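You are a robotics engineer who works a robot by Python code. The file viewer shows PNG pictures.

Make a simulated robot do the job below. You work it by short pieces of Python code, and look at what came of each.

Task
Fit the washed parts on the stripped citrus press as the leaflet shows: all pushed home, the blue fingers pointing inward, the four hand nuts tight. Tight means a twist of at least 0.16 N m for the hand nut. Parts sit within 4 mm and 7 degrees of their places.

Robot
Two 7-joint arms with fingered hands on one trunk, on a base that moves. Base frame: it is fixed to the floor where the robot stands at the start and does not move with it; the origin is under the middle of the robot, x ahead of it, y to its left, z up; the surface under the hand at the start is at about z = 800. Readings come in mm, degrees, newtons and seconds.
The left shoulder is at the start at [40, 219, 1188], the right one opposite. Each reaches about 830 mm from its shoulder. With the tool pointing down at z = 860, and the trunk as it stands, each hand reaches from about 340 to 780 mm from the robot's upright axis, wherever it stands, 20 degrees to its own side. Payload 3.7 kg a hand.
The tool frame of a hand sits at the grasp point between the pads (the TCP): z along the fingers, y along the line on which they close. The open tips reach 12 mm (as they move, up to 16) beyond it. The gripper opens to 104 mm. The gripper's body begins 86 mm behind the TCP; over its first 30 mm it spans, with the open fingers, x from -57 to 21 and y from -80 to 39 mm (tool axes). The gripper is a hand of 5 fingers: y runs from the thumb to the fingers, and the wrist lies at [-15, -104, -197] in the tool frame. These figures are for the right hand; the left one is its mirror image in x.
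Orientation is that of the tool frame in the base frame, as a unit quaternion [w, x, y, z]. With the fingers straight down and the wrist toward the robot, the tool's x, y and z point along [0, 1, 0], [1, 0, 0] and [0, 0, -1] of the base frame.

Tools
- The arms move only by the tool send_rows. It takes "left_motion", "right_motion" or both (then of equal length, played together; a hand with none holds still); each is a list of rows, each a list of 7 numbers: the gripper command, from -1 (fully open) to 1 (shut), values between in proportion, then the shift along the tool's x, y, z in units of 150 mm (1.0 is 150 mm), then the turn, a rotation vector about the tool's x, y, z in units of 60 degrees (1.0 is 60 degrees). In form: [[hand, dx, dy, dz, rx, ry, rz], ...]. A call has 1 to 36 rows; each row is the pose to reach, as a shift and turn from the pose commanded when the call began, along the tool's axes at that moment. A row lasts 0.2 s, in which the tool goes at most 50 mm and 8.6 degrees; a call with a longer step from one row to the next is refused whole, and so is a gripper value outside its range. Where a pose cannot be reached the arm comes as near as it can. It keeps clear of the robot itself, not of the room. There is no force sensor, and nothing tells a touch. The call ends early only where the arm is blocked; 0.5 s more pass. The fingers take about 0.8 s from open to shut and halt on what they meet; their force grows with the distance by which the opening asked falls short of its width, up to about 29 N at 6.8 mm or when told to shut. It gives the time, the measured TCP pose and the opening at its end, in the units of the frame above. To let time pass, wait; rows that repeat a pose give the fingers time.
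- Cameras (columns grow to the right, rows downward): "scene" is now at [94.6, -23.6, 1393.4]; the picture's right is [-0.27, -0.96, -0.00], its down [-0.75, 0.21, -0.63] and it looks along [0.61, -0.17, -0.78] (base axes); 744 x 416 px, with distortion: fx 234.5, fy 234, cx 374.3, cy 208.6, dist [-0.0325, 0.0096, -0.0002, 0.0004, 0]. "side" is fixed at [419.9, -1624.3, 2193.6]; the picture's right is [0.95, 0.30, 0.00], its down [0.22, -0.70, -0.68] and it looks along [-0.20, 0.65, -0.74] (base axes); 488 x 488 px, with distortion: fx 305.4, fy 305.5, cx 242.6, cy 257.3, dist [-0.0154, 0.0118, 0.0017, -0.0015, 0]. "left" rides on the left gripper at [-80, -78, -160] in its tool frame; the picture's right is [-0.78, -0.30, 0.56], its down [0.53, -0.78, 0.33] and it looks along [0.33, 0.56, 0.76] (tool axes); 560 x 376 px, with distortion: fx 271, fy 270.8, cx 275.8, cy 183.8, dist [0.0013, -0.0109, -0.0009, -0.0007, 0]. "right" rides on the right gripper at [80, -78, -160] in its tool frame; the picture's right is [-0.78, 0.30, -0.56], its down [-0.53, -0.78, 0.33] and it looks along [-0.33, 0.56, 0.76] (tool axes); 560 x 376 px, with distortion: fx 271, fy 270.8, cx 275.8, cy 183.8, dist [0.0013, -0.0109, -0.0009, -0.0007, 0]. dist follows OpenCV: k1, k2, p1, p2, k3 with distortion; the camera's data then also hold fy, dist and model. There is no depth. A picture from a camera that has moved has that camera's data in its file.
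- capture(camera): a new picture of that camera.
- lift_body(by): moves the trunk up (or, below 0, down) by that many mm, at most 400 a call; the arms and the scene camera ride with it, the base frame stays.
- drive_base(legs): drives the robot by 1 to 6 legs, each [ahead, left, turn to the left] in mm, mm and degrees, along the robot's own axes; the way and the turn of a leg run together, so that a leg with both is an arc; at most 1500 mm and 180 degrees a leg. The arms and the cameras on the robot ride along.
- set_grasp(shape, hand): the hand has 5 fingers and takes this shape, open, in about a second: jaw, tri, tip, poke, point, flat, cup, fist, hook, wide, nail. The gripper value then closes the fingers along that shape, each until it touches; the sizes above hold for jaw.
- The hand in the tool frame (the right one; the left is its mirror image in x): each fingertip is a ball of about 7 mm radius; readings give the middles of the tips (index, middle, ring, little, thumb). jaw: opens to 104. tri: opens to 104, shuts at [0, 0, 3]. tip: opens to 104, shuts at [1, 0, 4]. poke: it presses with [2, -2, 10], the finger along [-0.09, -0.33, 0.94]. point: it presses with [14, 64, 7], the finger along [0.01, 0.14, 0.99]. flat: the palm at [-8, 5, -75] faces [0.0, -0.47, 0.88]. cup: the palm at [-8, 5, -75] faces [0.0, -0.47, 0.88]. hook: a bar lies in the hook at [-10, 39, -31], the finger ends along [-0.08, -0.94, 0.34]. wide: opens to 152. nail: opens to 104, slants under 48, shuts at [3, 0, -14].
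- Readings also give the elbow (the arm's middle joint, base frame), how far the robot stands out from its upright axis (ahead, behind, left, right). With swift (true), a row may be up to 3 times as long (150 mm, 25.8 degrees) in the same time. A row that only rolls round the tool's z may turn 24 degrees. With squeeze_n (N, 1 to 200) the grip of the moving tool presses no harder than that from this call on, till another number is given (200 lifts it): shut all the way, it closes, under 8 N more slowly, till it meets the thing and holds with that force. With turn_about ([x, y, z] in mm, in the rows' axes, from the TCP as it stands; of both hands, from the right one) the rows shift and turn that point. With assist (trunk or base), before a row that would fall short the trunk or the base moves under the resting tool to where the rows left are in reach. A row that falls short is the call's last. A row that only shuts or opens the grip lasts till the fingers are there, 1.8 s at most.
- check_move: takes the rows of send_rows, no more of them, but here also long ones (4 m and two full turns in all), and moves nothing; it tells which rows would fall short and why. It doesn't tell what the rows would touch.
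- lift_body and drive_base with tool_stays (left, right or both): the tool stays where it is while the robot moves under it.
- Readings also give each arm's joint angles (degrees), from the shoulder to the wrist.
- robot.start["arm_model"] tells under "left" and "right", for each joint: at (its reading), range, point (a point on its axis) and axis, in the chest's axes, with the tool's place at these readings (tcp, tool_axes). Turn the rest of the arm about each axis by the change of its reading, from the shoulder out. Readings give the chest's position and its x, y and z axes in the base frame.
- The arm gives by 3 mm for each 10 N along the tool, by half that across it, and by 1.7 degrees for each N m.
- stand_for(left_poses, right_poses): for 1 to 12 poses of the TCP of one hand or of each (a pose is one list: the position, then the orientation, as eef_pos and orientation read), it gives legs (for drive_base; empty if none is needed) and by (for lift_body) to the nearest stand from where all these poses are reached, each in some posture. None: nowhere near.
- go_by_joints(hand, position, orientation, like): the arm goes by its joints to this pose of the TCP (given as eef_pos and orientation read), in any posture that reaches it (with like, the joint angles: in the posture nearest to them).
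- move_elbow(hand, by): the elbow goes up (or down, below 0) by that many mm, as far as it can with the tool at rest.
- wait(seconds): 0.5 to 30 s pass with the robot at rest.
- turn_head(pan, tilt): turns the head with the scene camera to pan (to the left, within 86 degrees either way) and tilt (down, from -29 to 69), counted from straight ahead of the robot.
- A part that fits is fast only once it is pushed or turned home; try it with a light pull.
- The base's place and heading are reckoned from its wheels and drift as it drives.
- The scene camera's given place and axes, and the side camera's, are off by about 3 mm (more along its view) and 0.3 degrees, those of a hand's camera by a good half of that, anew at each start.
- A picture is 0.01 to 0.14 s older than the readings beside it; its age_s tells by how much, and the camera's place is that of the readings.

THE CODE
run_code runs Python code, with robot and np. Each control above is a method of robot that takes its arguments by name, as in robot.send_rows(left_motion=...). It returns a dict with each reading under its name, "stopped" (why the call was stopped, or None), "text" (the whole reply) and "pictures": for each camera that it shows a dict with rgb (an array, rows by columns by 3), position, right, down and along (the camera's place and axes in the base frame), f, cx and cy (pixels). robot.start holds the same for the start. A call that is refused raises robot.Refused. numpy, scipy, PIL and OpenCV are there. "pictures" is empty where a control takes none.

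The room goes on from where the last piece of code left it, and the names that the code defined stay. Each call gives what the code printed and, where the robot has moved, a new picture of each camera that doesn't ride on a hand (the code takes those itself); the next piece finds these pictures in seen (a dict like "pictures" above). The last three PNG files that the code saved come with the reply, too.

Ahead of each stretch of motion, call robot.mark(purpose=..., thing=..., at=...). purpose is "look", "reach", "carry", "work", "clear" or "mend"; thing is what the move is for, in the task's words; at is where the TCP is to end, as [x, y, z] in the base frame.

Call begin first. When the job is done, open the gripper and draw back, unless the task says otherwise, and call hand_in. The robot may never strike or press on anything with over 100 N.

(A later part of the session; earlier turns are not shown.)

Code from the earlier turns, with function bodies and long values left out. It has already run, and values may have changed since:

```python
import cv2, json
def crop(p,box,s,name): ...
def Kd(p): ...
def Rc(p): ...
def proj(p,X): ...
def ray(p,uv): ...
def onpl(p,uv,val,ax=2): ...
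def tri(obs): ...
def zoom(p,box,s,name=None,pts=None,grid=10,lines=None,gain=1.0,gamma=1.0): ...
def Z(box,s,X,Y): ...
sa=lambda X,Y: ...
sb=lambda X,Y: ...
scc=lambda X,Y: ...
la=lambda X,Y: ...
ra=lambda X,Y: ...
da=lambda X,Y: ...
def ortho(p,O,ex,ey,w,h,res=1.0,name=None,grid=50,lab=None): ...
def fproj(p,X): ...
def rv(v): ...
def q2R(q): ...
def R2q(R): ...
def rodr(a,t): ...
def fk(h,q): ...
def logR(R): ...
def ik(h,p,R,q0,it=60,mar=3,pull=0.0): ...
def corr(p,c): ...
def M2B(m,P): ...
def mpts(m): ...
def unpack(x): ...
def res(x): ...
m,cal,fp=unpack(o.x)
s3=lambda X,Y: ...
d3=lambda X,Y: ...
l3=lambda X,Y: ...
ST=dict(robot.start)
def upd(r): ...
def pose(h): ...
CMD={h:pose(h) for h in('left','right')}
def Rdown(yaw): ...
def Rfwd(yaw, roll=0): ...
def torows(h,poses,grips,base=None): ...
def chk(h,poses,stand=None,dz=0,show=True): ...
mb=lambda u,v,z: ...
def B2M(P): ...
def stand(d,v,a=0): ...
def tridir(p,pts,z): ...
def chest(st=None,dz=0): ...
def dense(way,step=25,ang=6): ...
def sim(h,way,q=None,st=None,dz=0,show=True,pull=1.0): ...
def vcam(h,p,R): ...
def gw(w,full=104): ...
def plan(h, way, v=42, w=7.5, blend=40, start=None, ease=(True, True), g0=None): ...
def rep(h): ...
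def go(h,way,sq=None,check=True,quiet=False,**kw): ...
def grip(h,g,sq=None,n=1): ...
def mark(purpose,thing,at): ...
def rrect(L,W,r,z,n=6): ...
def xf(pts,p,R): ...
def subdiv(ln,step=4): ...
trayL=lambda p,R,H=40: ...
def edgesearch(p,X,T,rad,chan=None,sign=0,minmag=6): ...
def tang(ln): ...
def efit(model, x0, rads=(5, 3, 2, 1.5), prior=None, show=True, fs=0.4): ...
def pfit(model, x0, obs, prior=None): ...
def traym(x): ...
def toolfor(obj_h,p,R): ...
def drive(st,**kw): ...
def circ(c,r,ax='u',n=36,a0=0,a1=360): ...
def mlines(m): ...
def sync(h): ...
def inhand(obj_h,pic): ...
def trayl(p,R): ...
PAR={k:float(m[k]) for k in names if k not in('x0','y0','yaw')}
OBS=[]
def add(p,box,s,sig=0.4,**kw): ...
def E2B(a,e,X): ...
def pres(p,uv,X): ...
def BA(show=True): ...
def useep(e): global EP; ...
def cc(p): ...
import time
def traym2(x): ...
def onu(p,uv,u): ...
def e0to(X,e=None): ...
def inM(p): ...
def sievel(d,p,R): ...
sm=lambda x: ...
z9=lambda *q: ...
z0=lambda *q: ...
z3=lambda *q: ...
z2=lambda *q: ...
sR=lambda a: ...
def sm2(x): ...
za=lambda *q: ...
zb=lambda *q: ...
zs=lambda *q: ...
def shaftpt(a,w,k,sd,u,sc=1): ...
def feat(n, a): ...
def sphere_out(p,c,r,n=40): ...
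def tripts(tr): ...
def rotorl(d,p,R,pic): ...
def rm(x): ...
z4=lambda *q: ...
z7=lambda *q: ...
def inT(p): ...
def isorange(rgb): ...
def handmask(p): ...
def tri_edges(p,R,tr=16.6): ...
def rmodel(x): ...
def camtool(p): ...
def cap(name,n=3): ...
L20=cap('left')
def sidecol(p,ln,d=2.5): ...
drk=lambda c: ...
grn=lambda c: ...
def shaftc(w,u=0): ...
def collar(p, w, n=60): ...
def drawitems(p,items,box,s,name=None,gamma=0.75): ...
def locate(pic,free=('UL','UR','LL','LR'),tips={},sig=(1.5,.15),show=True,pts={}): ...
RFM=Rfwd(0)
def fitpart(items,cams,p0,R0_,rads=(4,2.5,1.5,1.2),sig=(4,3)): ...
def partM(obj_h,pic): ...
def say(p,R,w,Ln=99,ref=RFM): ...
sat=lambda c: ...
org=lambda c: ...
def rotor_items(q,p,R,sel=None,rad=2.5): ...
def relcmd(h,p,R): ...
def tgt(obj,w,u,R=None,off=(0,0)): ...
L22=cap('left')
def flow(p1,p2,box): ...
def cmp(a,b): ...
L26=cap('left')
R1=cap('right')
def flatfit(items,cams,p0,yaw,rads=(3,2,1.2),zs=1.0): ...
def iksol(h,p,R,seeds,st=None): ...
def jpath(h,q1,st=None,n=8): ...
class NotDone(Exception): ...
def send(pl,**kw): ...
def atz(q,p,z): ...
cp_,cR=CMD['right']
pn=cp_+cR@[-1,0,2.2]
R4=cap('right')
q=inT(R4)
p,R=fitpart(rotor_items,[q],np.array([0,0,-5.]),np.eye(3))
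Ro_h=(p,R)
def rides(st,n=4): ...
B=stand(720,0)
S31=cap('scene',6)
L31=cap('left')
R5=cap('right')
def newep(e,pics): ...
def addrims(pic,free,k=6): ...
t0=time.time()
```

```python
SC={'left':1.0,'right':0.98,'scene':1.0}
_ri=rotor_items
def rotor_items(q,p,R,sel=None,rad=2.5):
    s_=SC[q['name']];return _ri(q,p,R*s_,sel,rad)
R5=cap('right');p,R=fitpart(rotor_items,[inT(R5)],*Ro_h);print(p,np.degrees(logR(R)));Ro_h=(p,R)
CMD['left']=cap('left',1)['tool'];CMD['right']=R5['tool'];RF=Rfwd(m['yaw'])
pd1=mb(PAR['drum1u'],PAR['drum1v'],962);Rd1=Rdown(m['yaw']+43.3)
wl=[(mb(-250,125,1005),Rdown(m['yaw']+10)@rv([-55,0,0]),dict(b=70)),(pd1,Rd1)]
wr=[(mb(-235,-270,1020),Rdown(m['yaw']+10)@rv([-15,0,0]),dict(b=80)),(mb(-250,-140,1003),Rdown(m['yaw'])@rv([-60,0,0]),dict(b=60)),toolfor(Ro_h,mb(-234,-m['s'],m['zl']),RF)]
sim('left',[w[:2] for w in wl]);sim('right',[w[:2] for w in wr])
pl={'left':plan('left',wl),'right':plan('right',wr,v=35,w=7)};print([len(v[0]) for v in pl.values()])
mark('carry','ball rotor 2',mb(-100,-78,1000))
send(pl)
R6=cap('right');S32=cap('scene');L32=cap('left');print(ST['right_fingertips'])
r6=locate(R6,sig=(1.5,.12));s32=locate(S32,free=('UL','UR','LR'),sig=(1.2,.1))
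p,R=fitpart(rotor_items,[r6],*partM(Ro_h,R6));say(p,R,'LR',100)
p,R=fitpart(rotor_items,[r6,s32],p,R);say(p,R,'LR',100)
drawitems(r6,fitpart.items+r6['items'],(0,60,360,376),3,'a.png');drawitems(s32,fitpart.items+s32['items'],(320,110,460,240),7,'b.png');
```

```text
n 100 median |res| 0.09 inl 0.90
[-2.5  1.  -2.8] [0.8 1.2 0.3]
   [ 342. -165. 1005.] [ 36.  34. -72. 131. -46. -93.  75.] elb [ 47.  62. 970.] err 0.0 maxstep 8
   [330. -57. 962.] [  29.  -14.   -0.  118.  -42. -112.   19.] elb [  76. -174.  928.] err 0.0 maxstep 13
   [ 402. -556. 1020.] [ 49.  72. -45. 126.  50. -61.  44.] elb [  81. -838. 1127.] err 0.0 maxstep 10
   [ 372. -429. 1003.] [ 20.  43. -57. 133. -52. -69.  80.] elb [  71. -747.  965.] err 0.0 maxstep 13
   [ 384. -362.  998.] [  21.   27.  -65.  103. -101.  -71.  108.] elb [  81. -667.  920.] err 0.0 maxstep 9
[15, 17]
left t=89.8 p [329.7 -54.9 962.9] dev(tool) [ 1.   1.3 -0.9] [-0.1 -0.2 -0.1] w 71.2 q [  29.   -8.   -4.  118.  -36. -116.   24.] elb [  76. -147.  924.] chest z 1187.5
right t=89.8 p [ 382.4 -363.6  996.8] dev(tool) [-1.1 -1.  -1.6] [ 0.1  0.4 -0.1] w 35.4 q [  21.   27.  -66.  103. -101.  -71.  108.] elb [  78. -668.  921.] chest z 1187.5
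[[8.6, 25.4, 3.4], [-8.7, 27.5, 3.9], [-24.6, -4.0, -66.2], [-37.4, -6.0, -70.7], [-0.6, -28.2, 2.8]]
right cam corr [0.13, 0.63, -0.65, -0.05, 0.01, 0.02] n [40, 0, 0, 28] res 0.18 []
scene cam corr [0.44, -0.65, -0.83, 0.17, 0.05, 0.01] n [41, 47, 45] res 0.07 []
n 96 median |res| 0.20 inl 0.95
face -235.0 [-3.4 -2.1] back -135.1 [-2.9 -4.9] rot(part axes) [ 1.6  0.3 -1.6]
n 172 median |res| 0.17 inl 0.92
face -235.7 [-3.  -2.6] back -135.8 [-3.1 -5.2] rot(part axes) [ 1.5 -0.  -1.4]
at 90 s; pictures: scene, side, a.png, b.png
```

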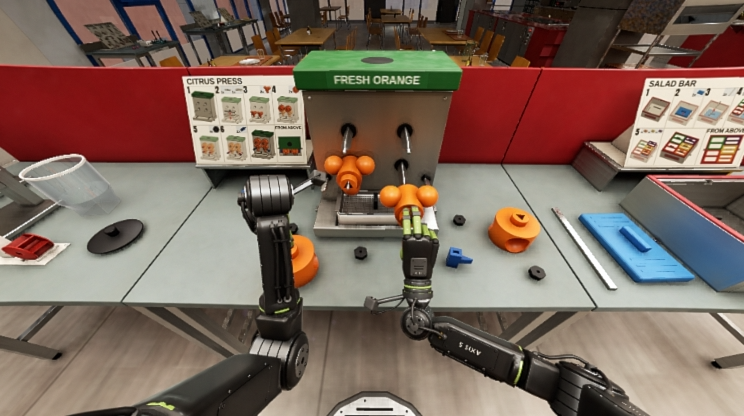

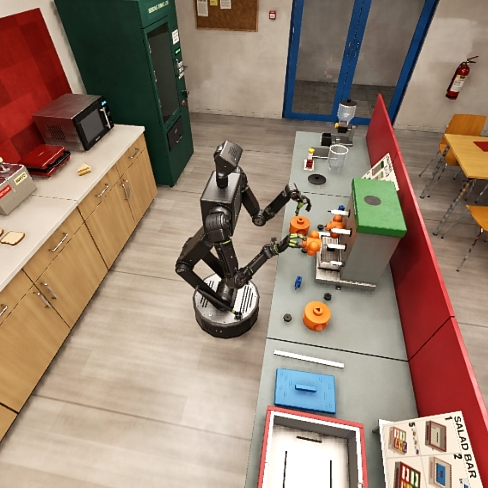

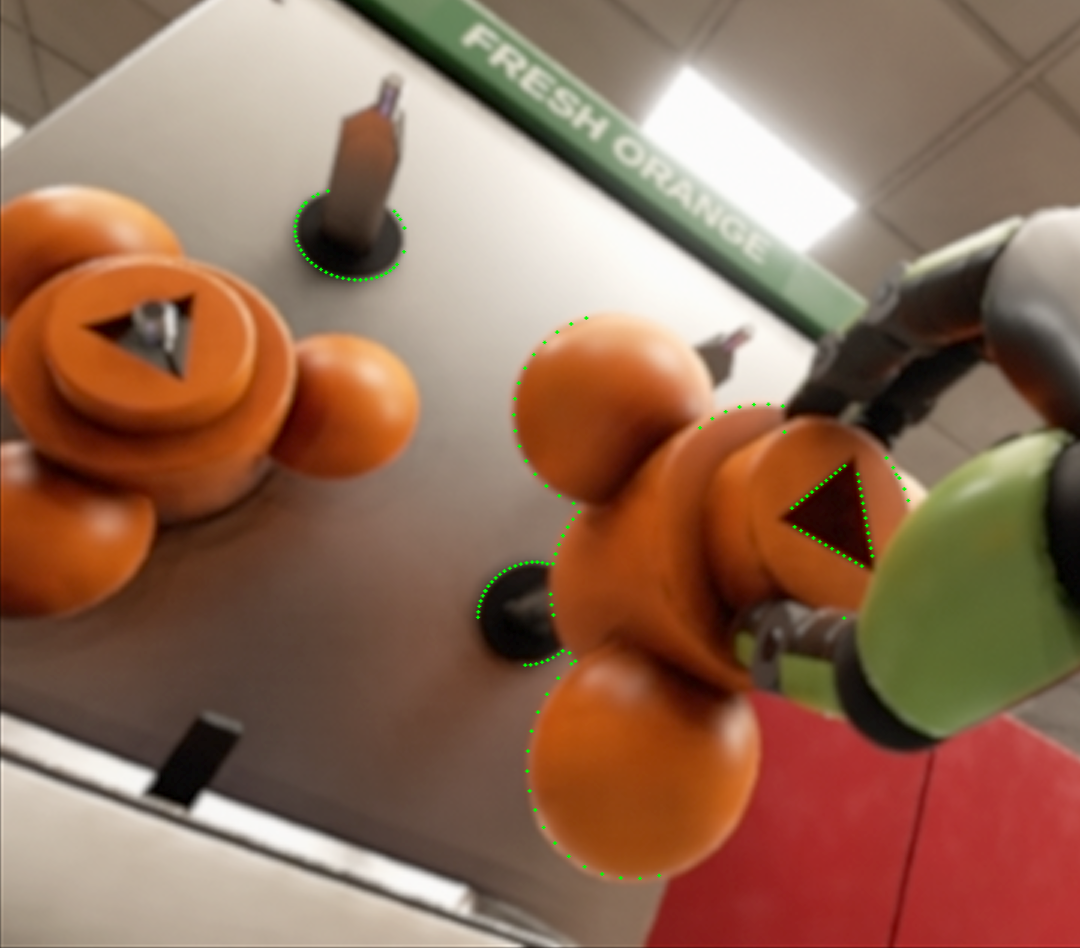

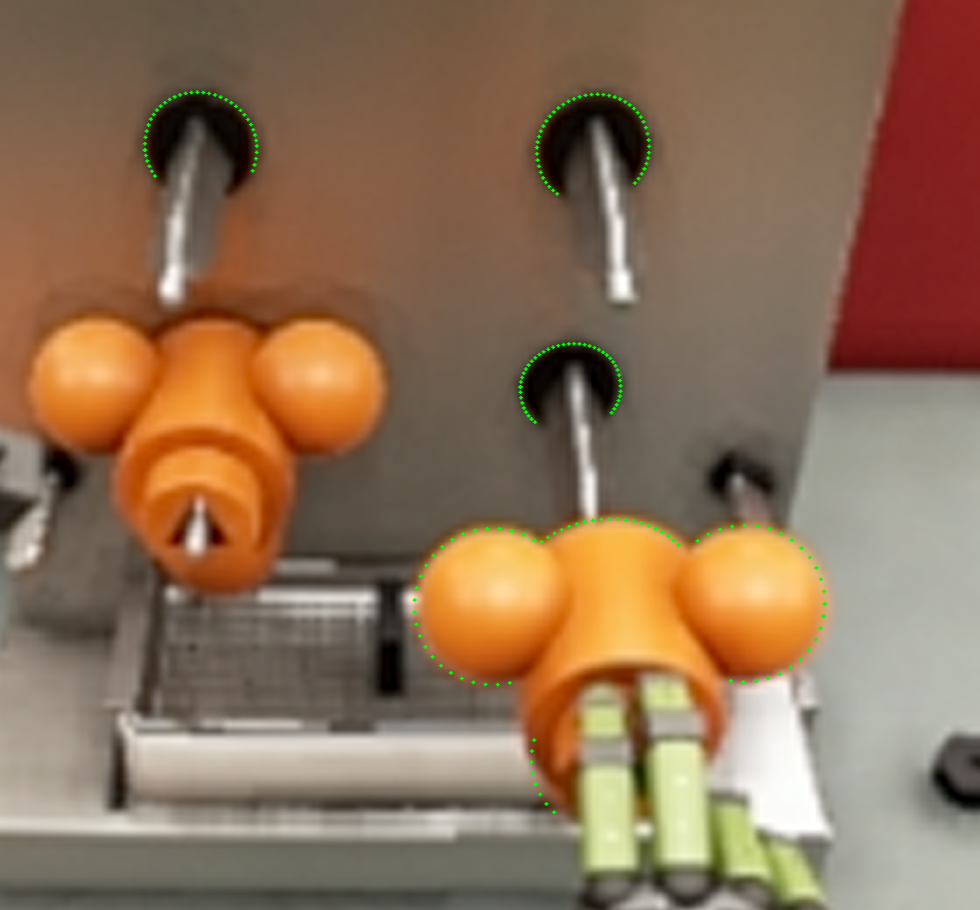

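```python
zr=lambda *q:Z((0,60),3,*q)
r6=locate(R6,tips={'UL':zr(392,82),'LL':zr(150,316),'UR':zr(745,331)},sig=(1.5,.12))
p,R=fitpart(rotor_items,[r6,s32],p,R);say(p,R,'LR',100)
Ro_c=relcmd('right',p,R)
go('right',[tgt(Ro_c,'LR',-226)+(dict(b=2,v=6),),tgt(Ro_c,'LR',-178)+(dict(v=9),)],w=2)
R7=cap('right');S33=cap('scene');print(ST['right_fingertips'])
r7=locate(R7,sig=(1.5,.12));s33=locate(S33,free=('UL','UR','LR'),sig=(1.2,.1))
p,R=fitpart(rotor_items,[r7,s33],shaftc('LR',-178),RFM);say(p,R,'LR',100)
drawitems(r7,fitpart.items+r7['items'],(0,60,360,376),3,'a.png');
```

```text
right cam corr [0.98, -1.99, -0.84, -0.41, -0.05, 0.01] n [41, 0, 0, 28] res 0.22 [ 2.4  0.   2.9 -0.5  3.1 -0.3]
n 171 median |res| 0.19 inl 0.94
face -236.7 [-2.6 -1.4] back -136.8 [-2.7 -4.6] rot(part axes) [ 1.8 -0.  -1.2]
right t=91.9 p [ 440.6 -354.4  999. ] dev(tool) [-1.2 -0.4 -1.4] [-0.  -0.2  0. ] w 35.4 q [  28.   22.  -64.   91. -101.  -70.  116.] elb [ 112. -638.  926.] chest z 1187.5
[[8.6, 25.4, 3.4], [-8.7, 27.5, 3.9], [-24.6, -4.0, -66.2], [-37.4, -6.0, -70.7], [-0.6, -28.2, 2.8]]
right cam corr [0.58, 0.28, 0.29, -0.0, 0.02, -0.01] n [28, 0, 0, 11] res 0.07 []
scene cam corr [0.48, -0.61, -0.68, 0.18, 0.05, 0.01] n [41, 45, 42] res 0.07 []
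n 180 median |res| 0.17 inl 0.91
face -176.4 [-0.7 -1. ] back -76.5 [1.  0.1] rot(part axes) [-0.6  1.   0.2]
at 92 s; pictures: scene, side, a.png
```

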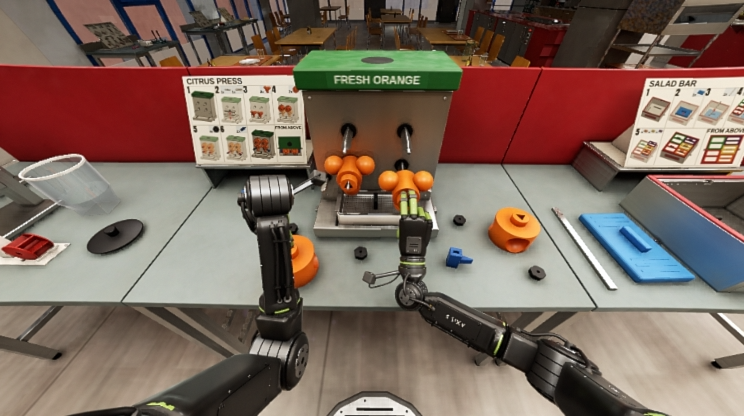

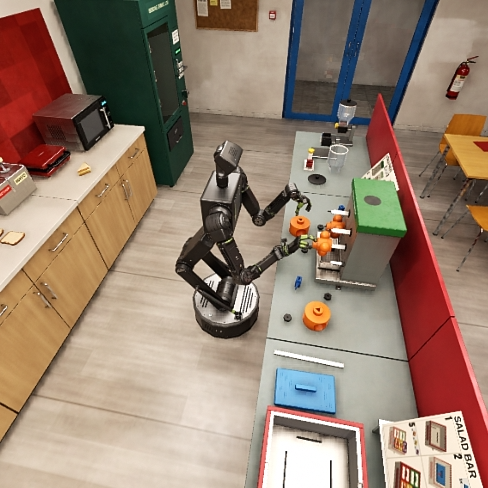

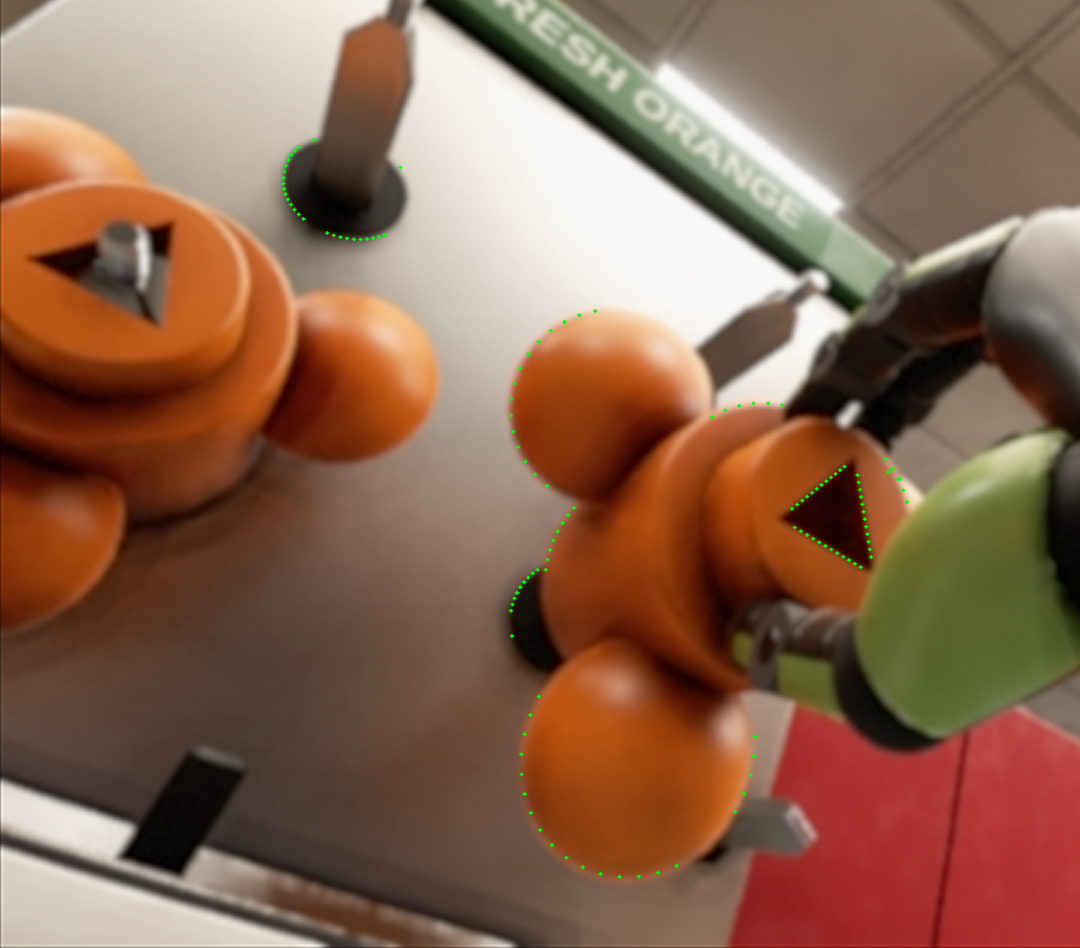

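```python
mark('work','ball rotor 2',tgt(Ro_c,'LR',-103)[0])
go('right',[tgt(Ro_c,'LR',-113,off=(0.4,0.6))+(dict(b=0,v=14),),tgt(Ro_c,'LR',-97,off=(0.4,0.6))+(dict(v=5),)],w=2)
R8=cap('right');S34=cap('scene');print(ST['right_fingertips'],B2M(R8['tool'][0]))
r8=locate(R8,free=('UL','UR'),sig=(1.5,.12));s34=locate(S34,free=('UL','UR'),sig=(1.2,.1))
p,R=fitpart(rotor_items,[r8,s34],shaftc('LR',-103),RFM);say(p,R,'LR',100)
drawitems(r8,r8['items'],(0,60,360,376),3,'a.png');zoom(S34,(310,110,450,230),7,'b.png',grid=0);
```

```text
right t=94.0 p [ 515.3 -344.7  998.6] dev(tool) [-0.7 -1.2 -7.1] [-0.1 -0.  -0. ] w 35.5 q [  36.   16.  -62.   74. -100.  -67.  125.] elb [ 150. -601.  944.] chest z 1187.2
[[8.6, 25.4, 3.4], [-10.9, 26.7, 3.2], [-24.6, -4.0, -66.2], [-37.4, -6.0, -70.7], [-0.6, -28.2, 2.8]] [-99.  -71.  999.2]
right cam corr [1.64, 1.4, -0.32, -0.05, 0.01, 0.05] n [19, 17] res 0.14 []
scene cam corr [0.49, -0.49, -0.23, 0.21, 0.04, 0.01] n [40, 43] res 0.08 []
n 109 median |res| 0.28 inl 0.84
face -103.4 [ 0.2 -0.1] back -3.4 [ 0.7 -1.8] rot(part axes) [1.  0.3 0.4]
at 94 s; pictures: scene, side, a.png, b.png
```

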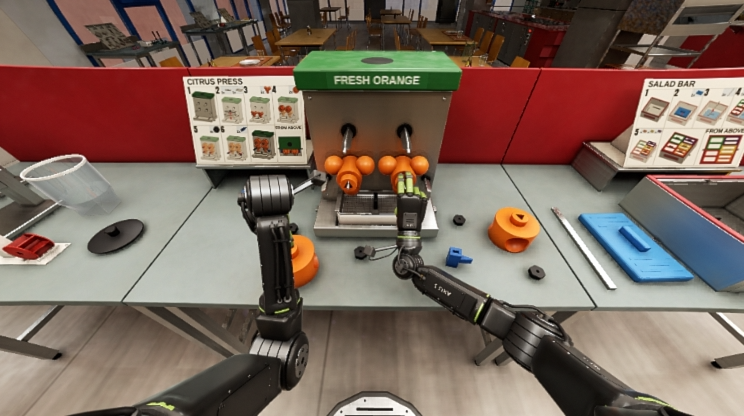

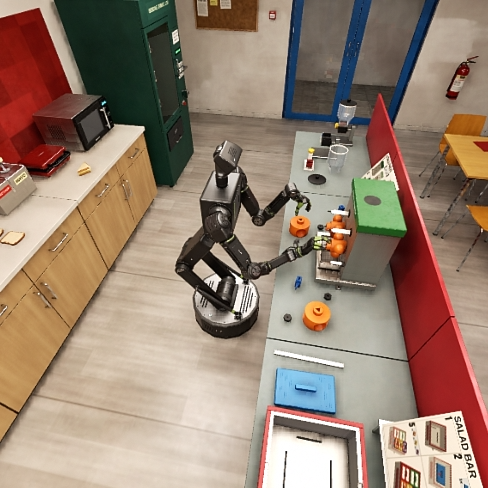

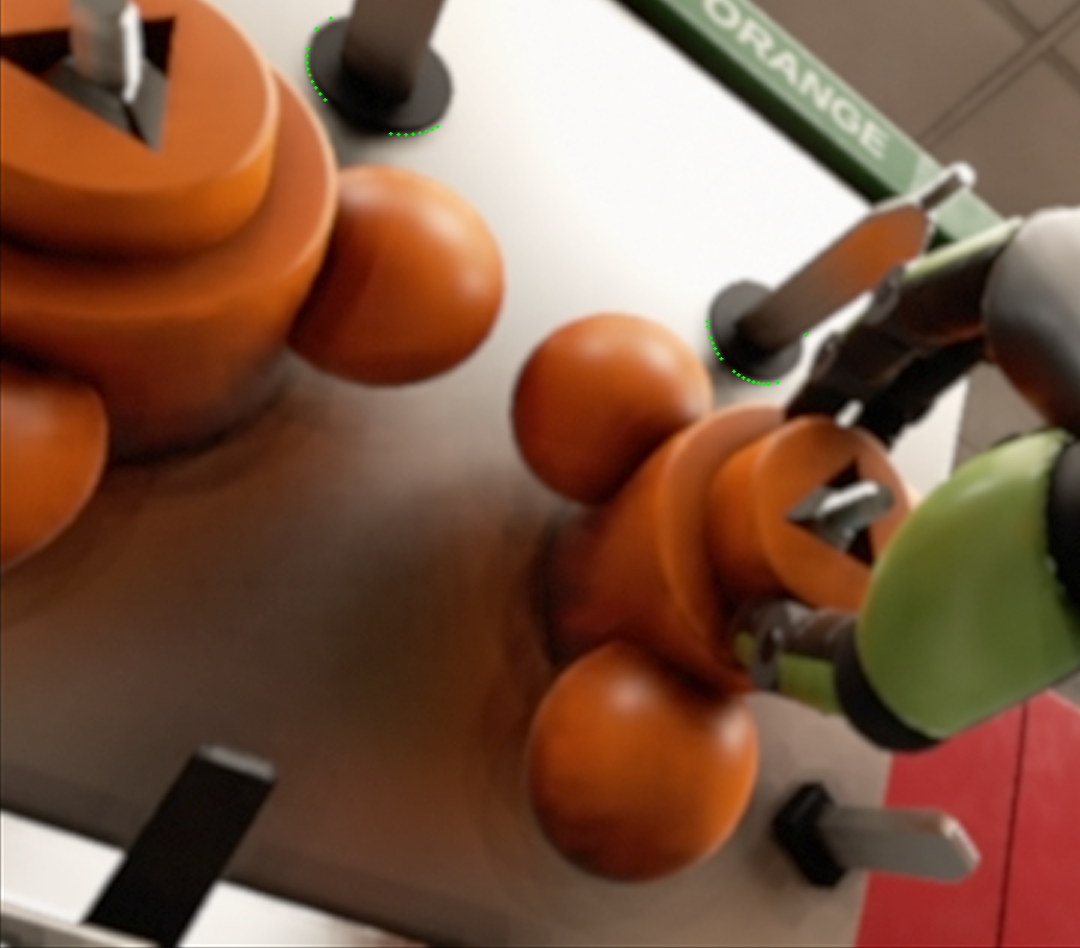

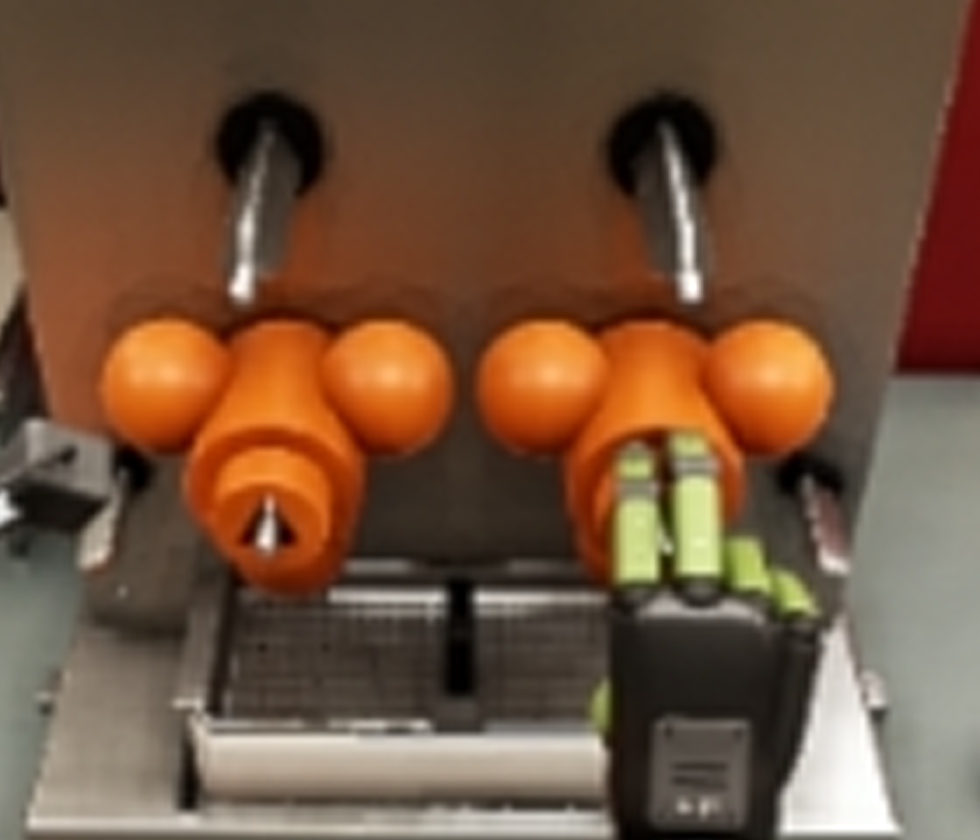

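```python
tp,tR=R8['tool'];Rr_=CMD['right'][1];t_=B2M(tp)
pd2=mb(PAR['drum2u'],PAR['drum2v'],962);Rd2=Rdown(m['yaw']+52)
wr=[(mb(t_[0]-65,t_[1],t_[2]),Rr_,dict(b=25,v=30)),(mb(-200,-230,1010),Rdown(m['yaw']+15)@rv([-50,0,0]),dict(b=80)),(pd2,Rd2)]
sim('right',[w[:2] for w in wr]+[(pd2-[0,0,70],Rd2)])
assert 'every row' in chk('right',[w[:2] for w in wr]+[(pd2-[0,0,70],Rd2)])
mark('clear','ball rotor 2',wr[0][0])
send({'right':([(mb(t_[0]+3,t_[1],t_[2]),Rr_),(tp,Rr_),(tp,Rr_)],[gw(45),gw(60),gw(72)])},quiet=True)
R9=cap('right')
mark('reach','drum 2',pd2-[0,0,70])
go('right',wr)
R10=cap('right');L33=cap('left');S35=cap('scene')
zoom(L33,(200,100,500,376),4,'a.png',grid=20);zoom(R10,(60,100,360,376),4,'b.png',grid=20)
```

```text
[ 450. -350.  999.] [  29.   21.  -63.   88. -101.  -69.  117.] elb [ 115. -633.  928.] err 0.0 maxstep 5
   [ 432. -512. 1010.] [ 31.  71. -52. 125. -27. -34.  95.] elb [  58. -837. 1093.] err 0.0 maxstep 10
   [ 531. -713.  962.] [  98.   45. -128.   32.  -21.   68.   99.] elb [ 209. -737. 1209.] err 0.2 maxstep 59
   [ 531. -713.  892.] [  86.   42. -121.   25.  -21.   67.   94.] elb [ 218. -723. 1161.] err 0.0 maxstep 4
every row is in reach
right t=100.7 p [ 529.5 -715.4  961.5] dev(tool) [-0.2 -2.6  0.5] [ 0.1 -0.1  0.2] w 72.8 q [ 83.  50. -80.  38. 118. -74. -70.] elb [ 196. -763. 1166.] chest z 1189.4
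at 101 s; pictures: scene, side, a.png, b.png
```

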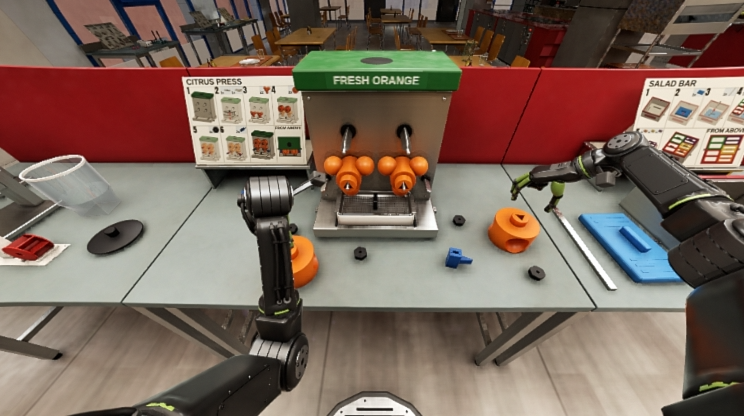

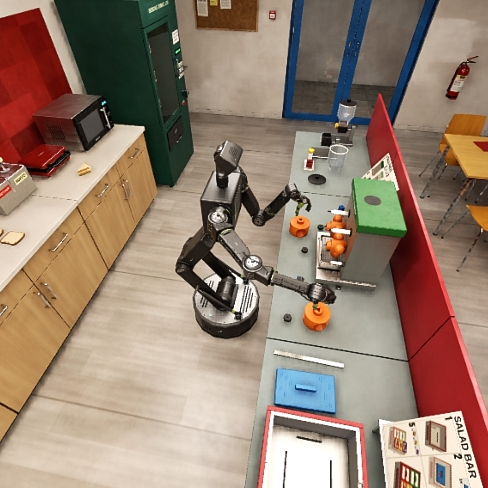

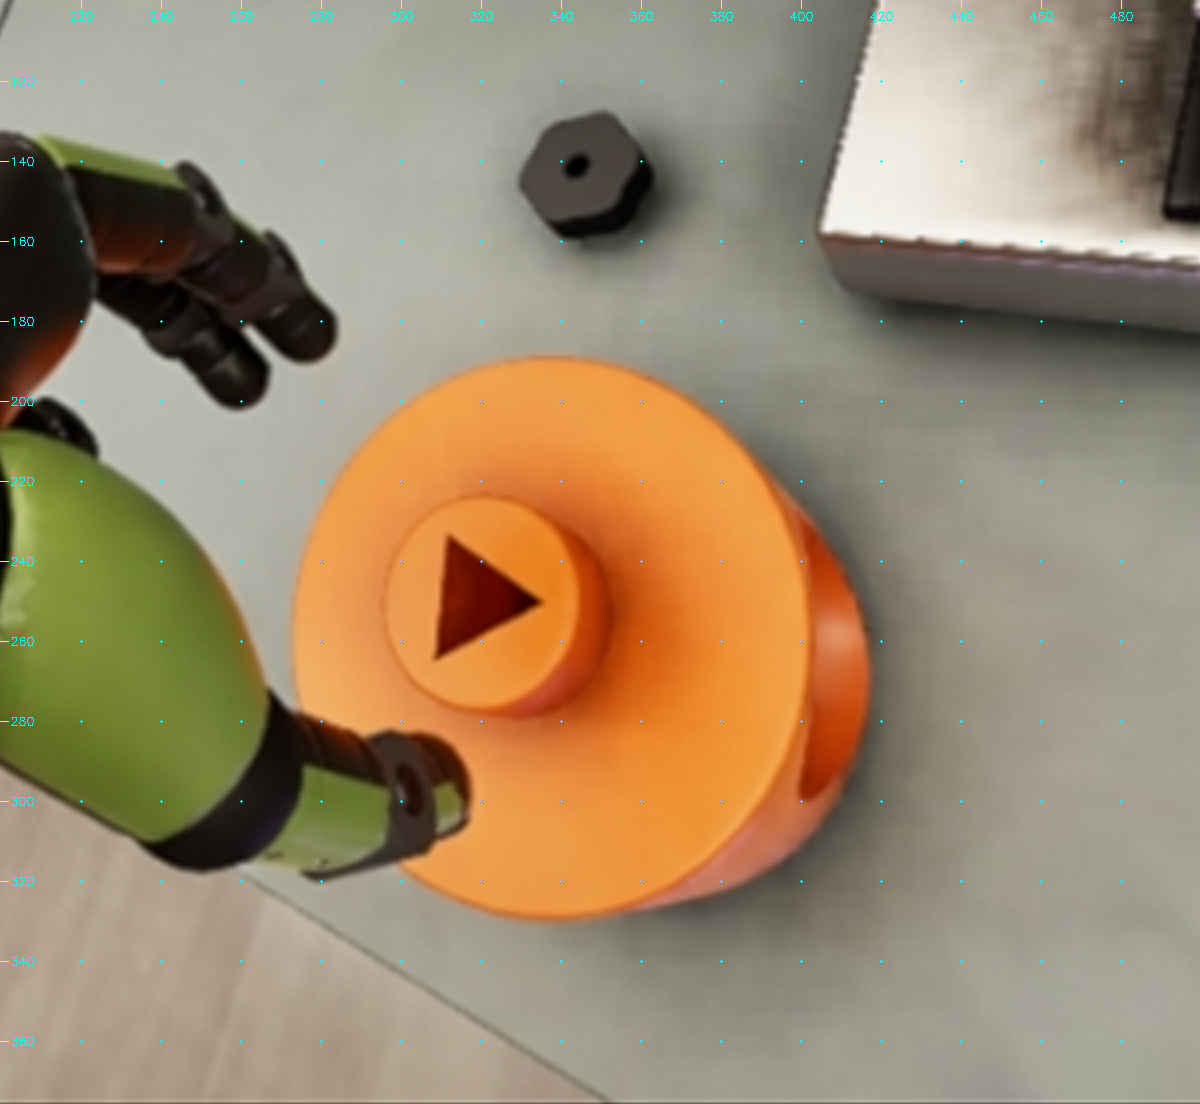

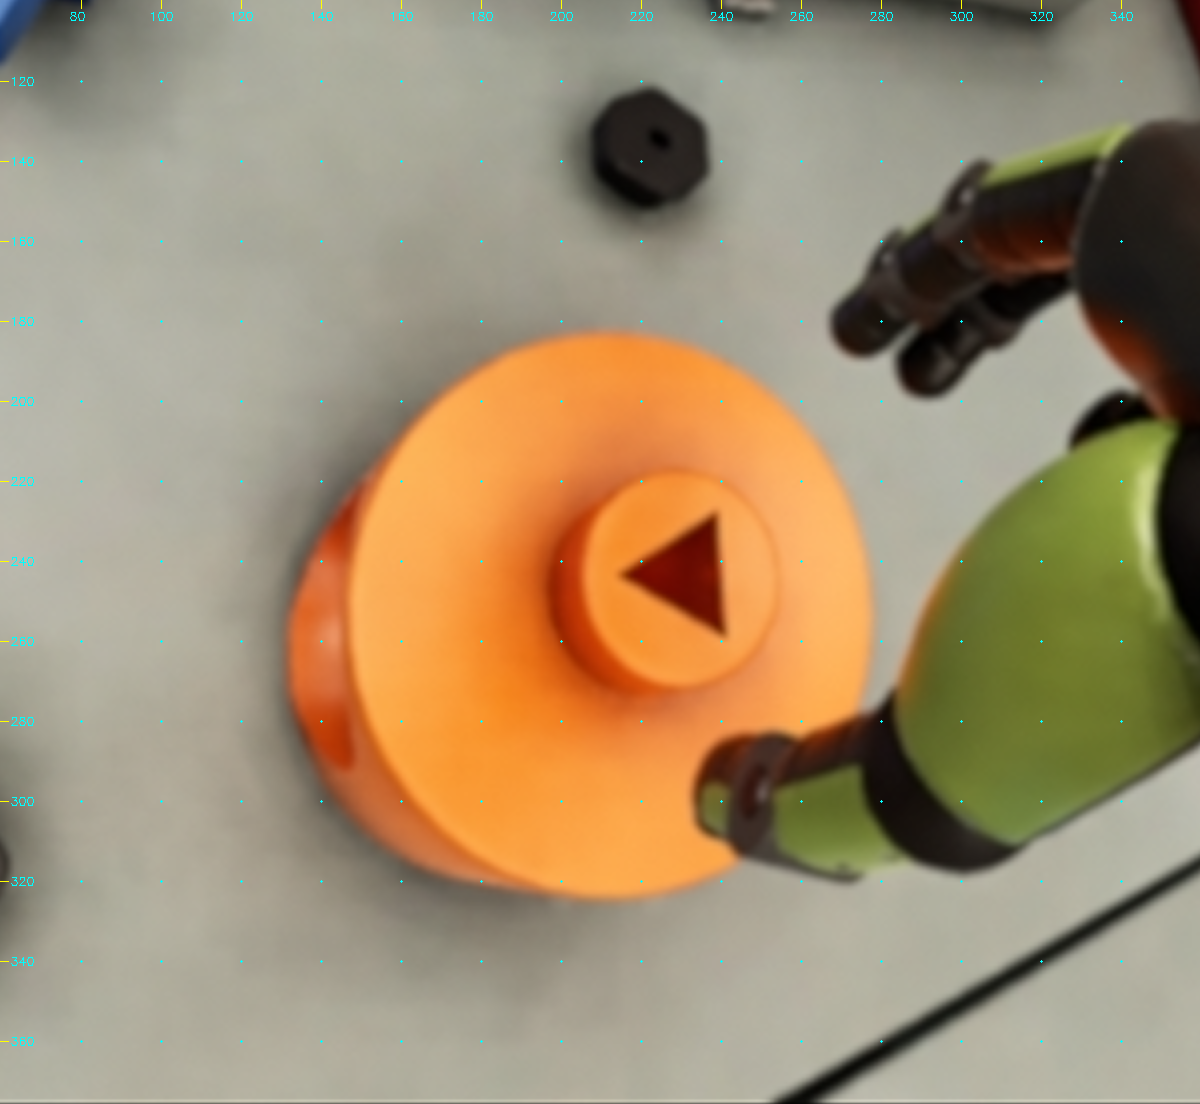

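```python
def druml(d,p,R):
    rh,hh,rb,Ln=d
    return [xf(circ([0,0,0],rh,'z',48),p,R),xf(circ([0,0,hh],rh,'z',48),p,R),xf(circ([0,0,hh],rb,'z',96),p,R),xf(circ([0,0,Ln],rb,'z',96),p,R)]+[xf([t],p,R) for t in tripts(16.6)]
l33,r10=inM(L33),inM(R10)
za=lambda *q:Z((200,100),4,*q);zb=lambda *q:Z((60,100),4,*q)
o=[(l33,za(*q),0) for q in[(384,605),(415,525),(485,493),(555,525),(582,600),(550,675),(480,712),(410,680)]]+[(l33,za(*q),1) for q in[(611,600),(590,678)]]
o+=[(l33,za(*q),2) for q in[(293,610),(350,445),(550,354),(720,420),(812,620),(750,820),(560,922),(430,882)]]+[(l33,za(*q),3) for q in[(870,680),(845,560),(825,815),(760,876)]]
o+=[(l33,za(447,531),4),(l33,za(546,601),5),(l33,za(433,662),6)]
o+=[(r10,zb(*q),7) for q in[(580,575),(610,497),(680,468),(780,580),(680,690)]]+[(r10,zb(*q),8) for q in[(550,590),(572,660)]]
o+=[(r10,zb(*q),9) for q in[(347,600),(430,408),(610,331),(790,410),(872,620),(610,899),(420,810)]]+[(r10,zb(*q),10) for q in[(288,650),(320,535),(330,795),(400,858)]]
o+=[(r10,zb(718,510),11),(r10,zb(727,640),12),(r10,zb(617,575),13)]
dm=lambda x:druml(x[:4],x[4:7],Rdown(x[7]))+druml(x[:4],x[8:11],Rdown(x[11]))
x=pfit(dm,[24,22,67,100,PAR['drum1u'],PAR['drum1v'],898.4,43,PAR['drum2u'],PAR['drum2v'],898.4,52],o,prior=lambda x:[(x[6]-898.4)/0.5,(x[10]-898.4)/1.5]);print(x)
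DR=x[:4];d1=x[4:8];d2=x[8:12]
def drum_items(q,p,R,sel=None,rad=2.5):
    R=R*SC[q['name']]**0.5
    ls=druml(DR,p,R);L_=[ls[2],ls[3],ls[0]]
    if q['name']!='scene': L_+=tri_edges(p,R)
    if sel is None:
        sel=[]
        for k,ln in enumerate(L_):
            i,o=sidecol(q,ln,rad if q['name']!='scene' else min(rad,2.2))
            if k<2: s_=(sat(i)>0.4)&(i[:,0]>90)&(i[:,0]>1.1*i[:,1])&(sat(o)<sat(i)-0.17)&~grn(o)&~grn(i)&(sat(o)<0.6)&(o.max(1)>(85 if k==0 else 50))
            elif k==2: s_=np.zeros(len(ln),bool)
            else: s_=np.ones(len(ln),bool)
            if q['name']!='scene': s_&=~inhandmask(q,ln)
            sel.append(s_)
    return [(q,ln,dict(sel=s_)) for ln,s_ in zip(L_,sel)],sel
HP=np.array([(0,200),(160,135),(215,128),(270,160),(300,195),(296,208),(250,212),(262,250),(312,262),(312,292),(250,318),(200,320),(150,376),(0,376)],np.float32)
def inhandmask(q,ln):
    u=fproj(q,ln)
    if q['name']=='right': u=np.c_[2*275.8-2-u[:,0],u[:,1]]
    return np.array([cv2.pointPolygonTest(HP,(float(a),float(b)),False)>0 for a,b in u])
Rd1=Rdown(m['yaw']+d1[3]);pg1=mb(d1[0],d1[1],892.3)
wl=[(pg1,Rd1),(pg1+[0,0,60],Rd1),(mb(-262,170,1040),Rdown(m['yaw']+20)@rv([-35,0,0])),(mb(-255,100,1105),Rdown(m['yaw'])@rv([-70,0,0])),(mb(-230,78,1111),RF),(mb(-95,78,1111),RF)]
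sim('left',wl);chk('left',wl)
```

```text
res [ 0.4  0.4  0.3 -0.2 -0.7  0.2 -0.4 -0.2  0.5  0.7  0.5 -1.7  0.2 -0.2 -0.2 -0.1 -0.5  1.3  0.3 -1.   0.4 -0.5  0.3  0.3  0.1  0.2  0.9 -0.4 -0.6 -0.5 -0.3
  0.3 -0.5  0.6  0.2  0.1  0.3  0.1  0.4  0.6  0.   0.1  0.3 -0.  -0.2 -0.7 -0.2  0.2 -0.4 -0.  -0.3  0.4  0.2 -0.5]
[  23.9   21.7   65.    99.8 -249.1  235.4  898.7   43.6 -124.7 -440.9  896.7   50.2]
   [330. -56. 892.] [  19.   -8.   -3.  115.  -34. -104.   30.] elb [  30. -152.  900.] err 0.0 maxstep 4
   [330. -56. 952.] [  27.  -11.   -2.  118.  -39. -112.   22.] elb [  70. -162.  922.] err 0.0 maxstep 4
   [ 325. -122. 1040.] [ 15.  -3. -26. 139. -41. -91.  21.] elb [   5. -135.  889.] err 0.0 maxstep 4
   [ 340. -191. 1105.] [  7.  12. -35. 138. -52. -49.  45.] elb [-50. -59. 881.] err 0.0 maxstep 6
   [ 367. -210. 1111.] [   6.    8.  -34.  121. -101.  -33.   91.] elb [-54. -79. 877.] err 0.0 maxstep 15
   [ 501. -194. 1111.] [  27.    8.  -34.   93. -102.  -35.  106.] elb [ 59. -68. 917.] err 0.0 maxstep 5
every row is in reach
at 101 s; pictures: scene, side
```

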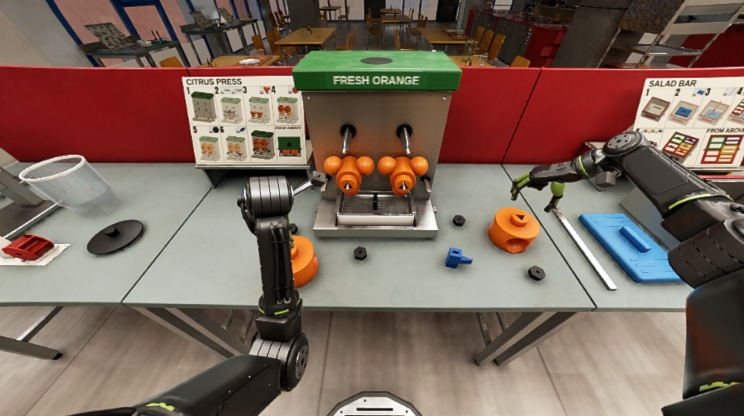

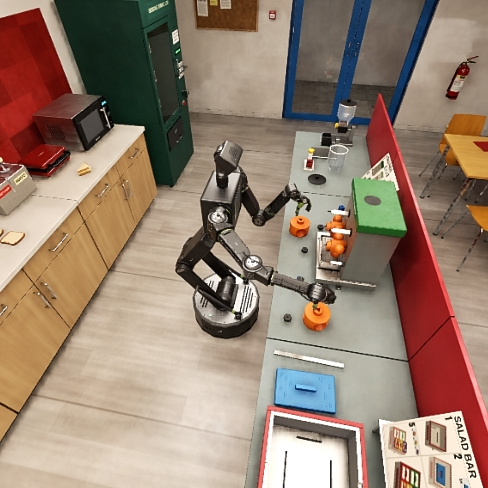

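```python
def hubgrasp(h,pic,part,thing,items):
    Rg=Rdown(m['yaw']+part[3]);pg=mb(part[0],part[1],892.9)-Rg@[0,0.2,0]
    CMD[h]=((pic['tool'][0]+pose(h)[0])/2,CMD[h][1])
    mark('reach',thing,pg)
    go(h,[(pg+[0,0,24],Rg,dict(g=gw(70),b=10)),(pg,Rg,dict(v=14))],v=25)
    P_=cap(h);q=inT(P_);p,R=fitpart(items,[q],np.array([0,0,-5.]),np.eye(3),sig=(4,1.5))
    zt=(P_['tool'][0][2]+pose(h)[0][2])/2
    ph=q['position']+(p-q['position'])*((zt-898.7)-q['position'][2])/(p[2]-q['position'][2])
    print('hub in tool',p,ph,np.degrees(logR(R)),'tcp z',zt)
    cp_,cR=CMD[h];d=np.array([ph[0],0,zt-892.9]);assert np.abs(d).max()<5
    pn=cp_+cR@d
    send({h:([(pn,cR),(pn,cR)],[gw(62),1])},check=False,squeeze_n=200);print(ST[h+'_fingertips'])
    assert 32<ST[h+'_width']<47
    return pn,cR,P_
pn,cR,L34=hubgrasp('left',L33,d1,'drum 1',drum_items)
mark('carry','drum 1',mb(-100,78,1111))
go('left',[(pn+[0,0,45],cR,dict(v=20,b=20)),(mb(-258,200,1000),Rdown(m['yaw']+32)@rv([-20,0,0]))],v=32,w=6.5);print(ST['left_fingertips'])
L35=cap('left');q=inT(L35)
p,R=fitpart(drum_items,[q],np.array([0,0,-5.]),np.eye(3),rads=(6,4,2.5,1.5));print(p,np.degrees(logR(R)));Dr_h=(p,R)
drawitems(q,fitpart.items,(190,110,460,376),4,'a.png');
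```

```text
left t=102.1 p [326.9 -54.8 893.7] dev(tool) [ 3.1 -1.4 -0.8] [-0.1 -0.1  0.2] w 70.3 q [  20.   -2.   -8.  116.  -28. -108.   36.] elb [  27. -118.  896.] chest z 1187.2
n 117 median |res| 0.16 inl 0.91
hub in tool [ 0.3  1.9 -4.4] [ 0.   1.6 -4.9] [ 0.3  0.5 -0.4] tcp z 893.7667070111938
left t=103.7 p [329.2 -55.  891.4] dev(tool) [ 1.1 -0.1  0.6] [-0.3 -0.1  0.2] w 37.3 q [  20.   -2.   -8.  116.  -28. -108.   36.] elb [  25. -116.  895.] chest z 1187.2
[[-10.2, 28.8, 3.8], [9.7, 28.6, 3.1], [23.8, -6.2, -61.2], [36.5, -8.2, -67.3], [-0.5, -23.6, 2.6]]
left t=105.7 p [322.3 -92.2 999.3] dev(tool) [ 1.6 -2.8 -0.3] [ 0.3 -0.  -0.3] w 35.2 q [  24.    1.  -23.  131.  -36. -110.   30.] elb [  45. -102.  902.] chest z 1187.0
[[-9.9, 27.8, 4.3], [8.0, 28.8, 4.2], [24.7, -4.9, -64.2], [37.0, -5.6, -70.2], [-0.8, -25.2, 3.5]]
n 107 median |res| 0.12 inl 0.91
[ 1.2  2.9 -4.5] [ 1.  -0.1  2. ]
at 106 s; pictures: scene, side, a.png
```

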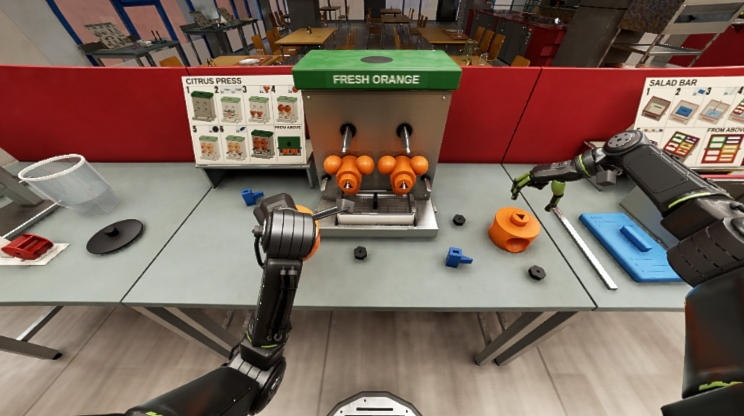

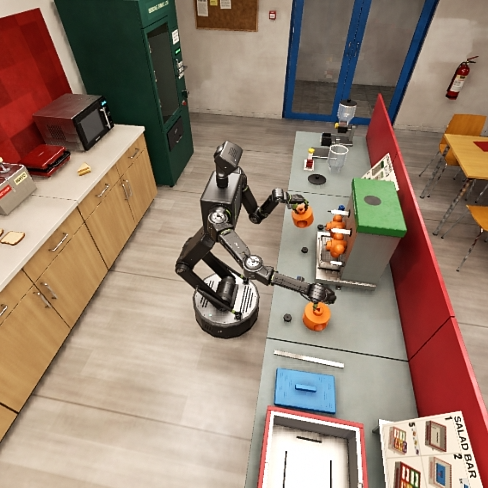

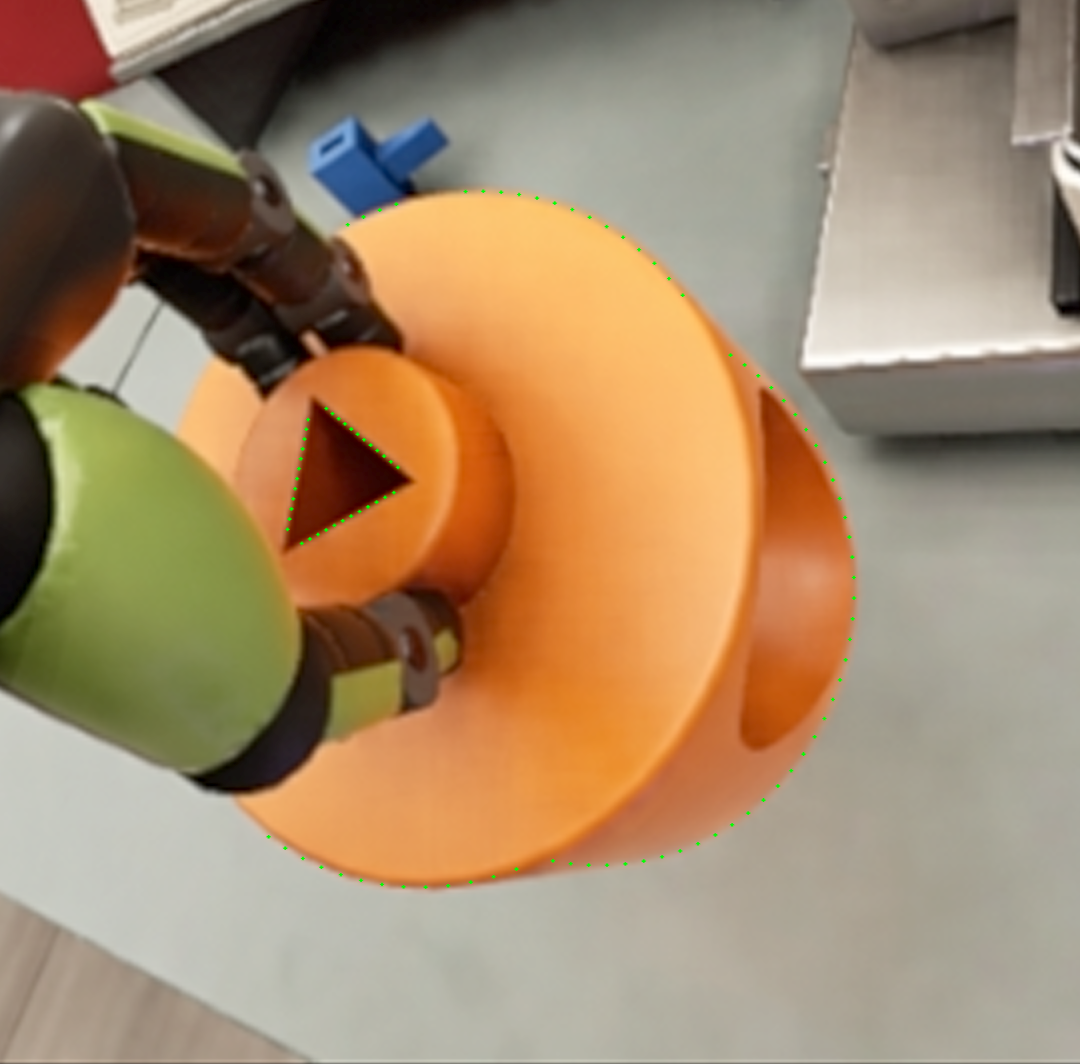

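```python
way=[(mb(-262,115,1095),Rdown(m['yaw']+5)@rv([-62,0,0]),dict(b=70)),toolfor(Dr_h,mb(-234,m['s'],m['zu']+3),RF@rv([-1,0,0]))]
go('left',way,v=32,w=6.5)
L36=cap('left');S36=cap('scene');print(ST['left_fingertips'])
l36=locate(L36,free=('UR',),sig=(1.2,.1));s36=locate(S36,free=('UL','UR'),sig=(1.2,.1))
p,R=fitpart(drum_items,[l36],*partM(Dr_h,L36),rads=(6,4,2.5,1.5));say(p,R,'UL',100)
p,R=fitpart(drum_items,[l36,s36],p,R);say(p,R,'UL',100)
drawitems(l36,fitpart.items+l36['items'],(190,40,560,376),3,'a.png');drawitems(s36,fitpart.items+s36['items'],(295,85,445,225),7,'b.png');
```

```text
left t=109.0 p [ 367.8 -211.2 1110.3] dev(tool) [-0.3 -1.2 -0.3] [-0.2 -0.2 -0.1] w 35.1 q [ 17.  21. -49. 119. -94. -53.  92.] elb [ -7.  -9. 906.] chest z 1187.7
[[-10.6, 26.9, 3.5], [7.6, 27.8, 3.9], [24.7, -4.9, -64.2], [37.0, -5.6, -70.2], [-0.9, -26.0, 3.2]]
left cam corr [0.16, -0.66, -0.67, 0.02, 0.02, -0.02] n [34] res 0.07 []
scene cam corr [0.43, -0.47, -0.27, 0.21, 0.03, 0.02] n [31, 44] res 0.09 []
n 86 median |res| 0.11 inl 0.88
face -238.8 [-2.2  0.1] back -138.9 [-0.3 -0.4] rot(part axes) [ 0.3  1.1 -1.9]
n 114 median |res| 0.12 inl 0.89
face -239.1 [-2.3 -0.1] back -139.2 [-0.5 -0.5] rot(part axes) [ 0.2  1.  -1.9]
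at 109 s; pictures: scene, side, a.png, b.png
```

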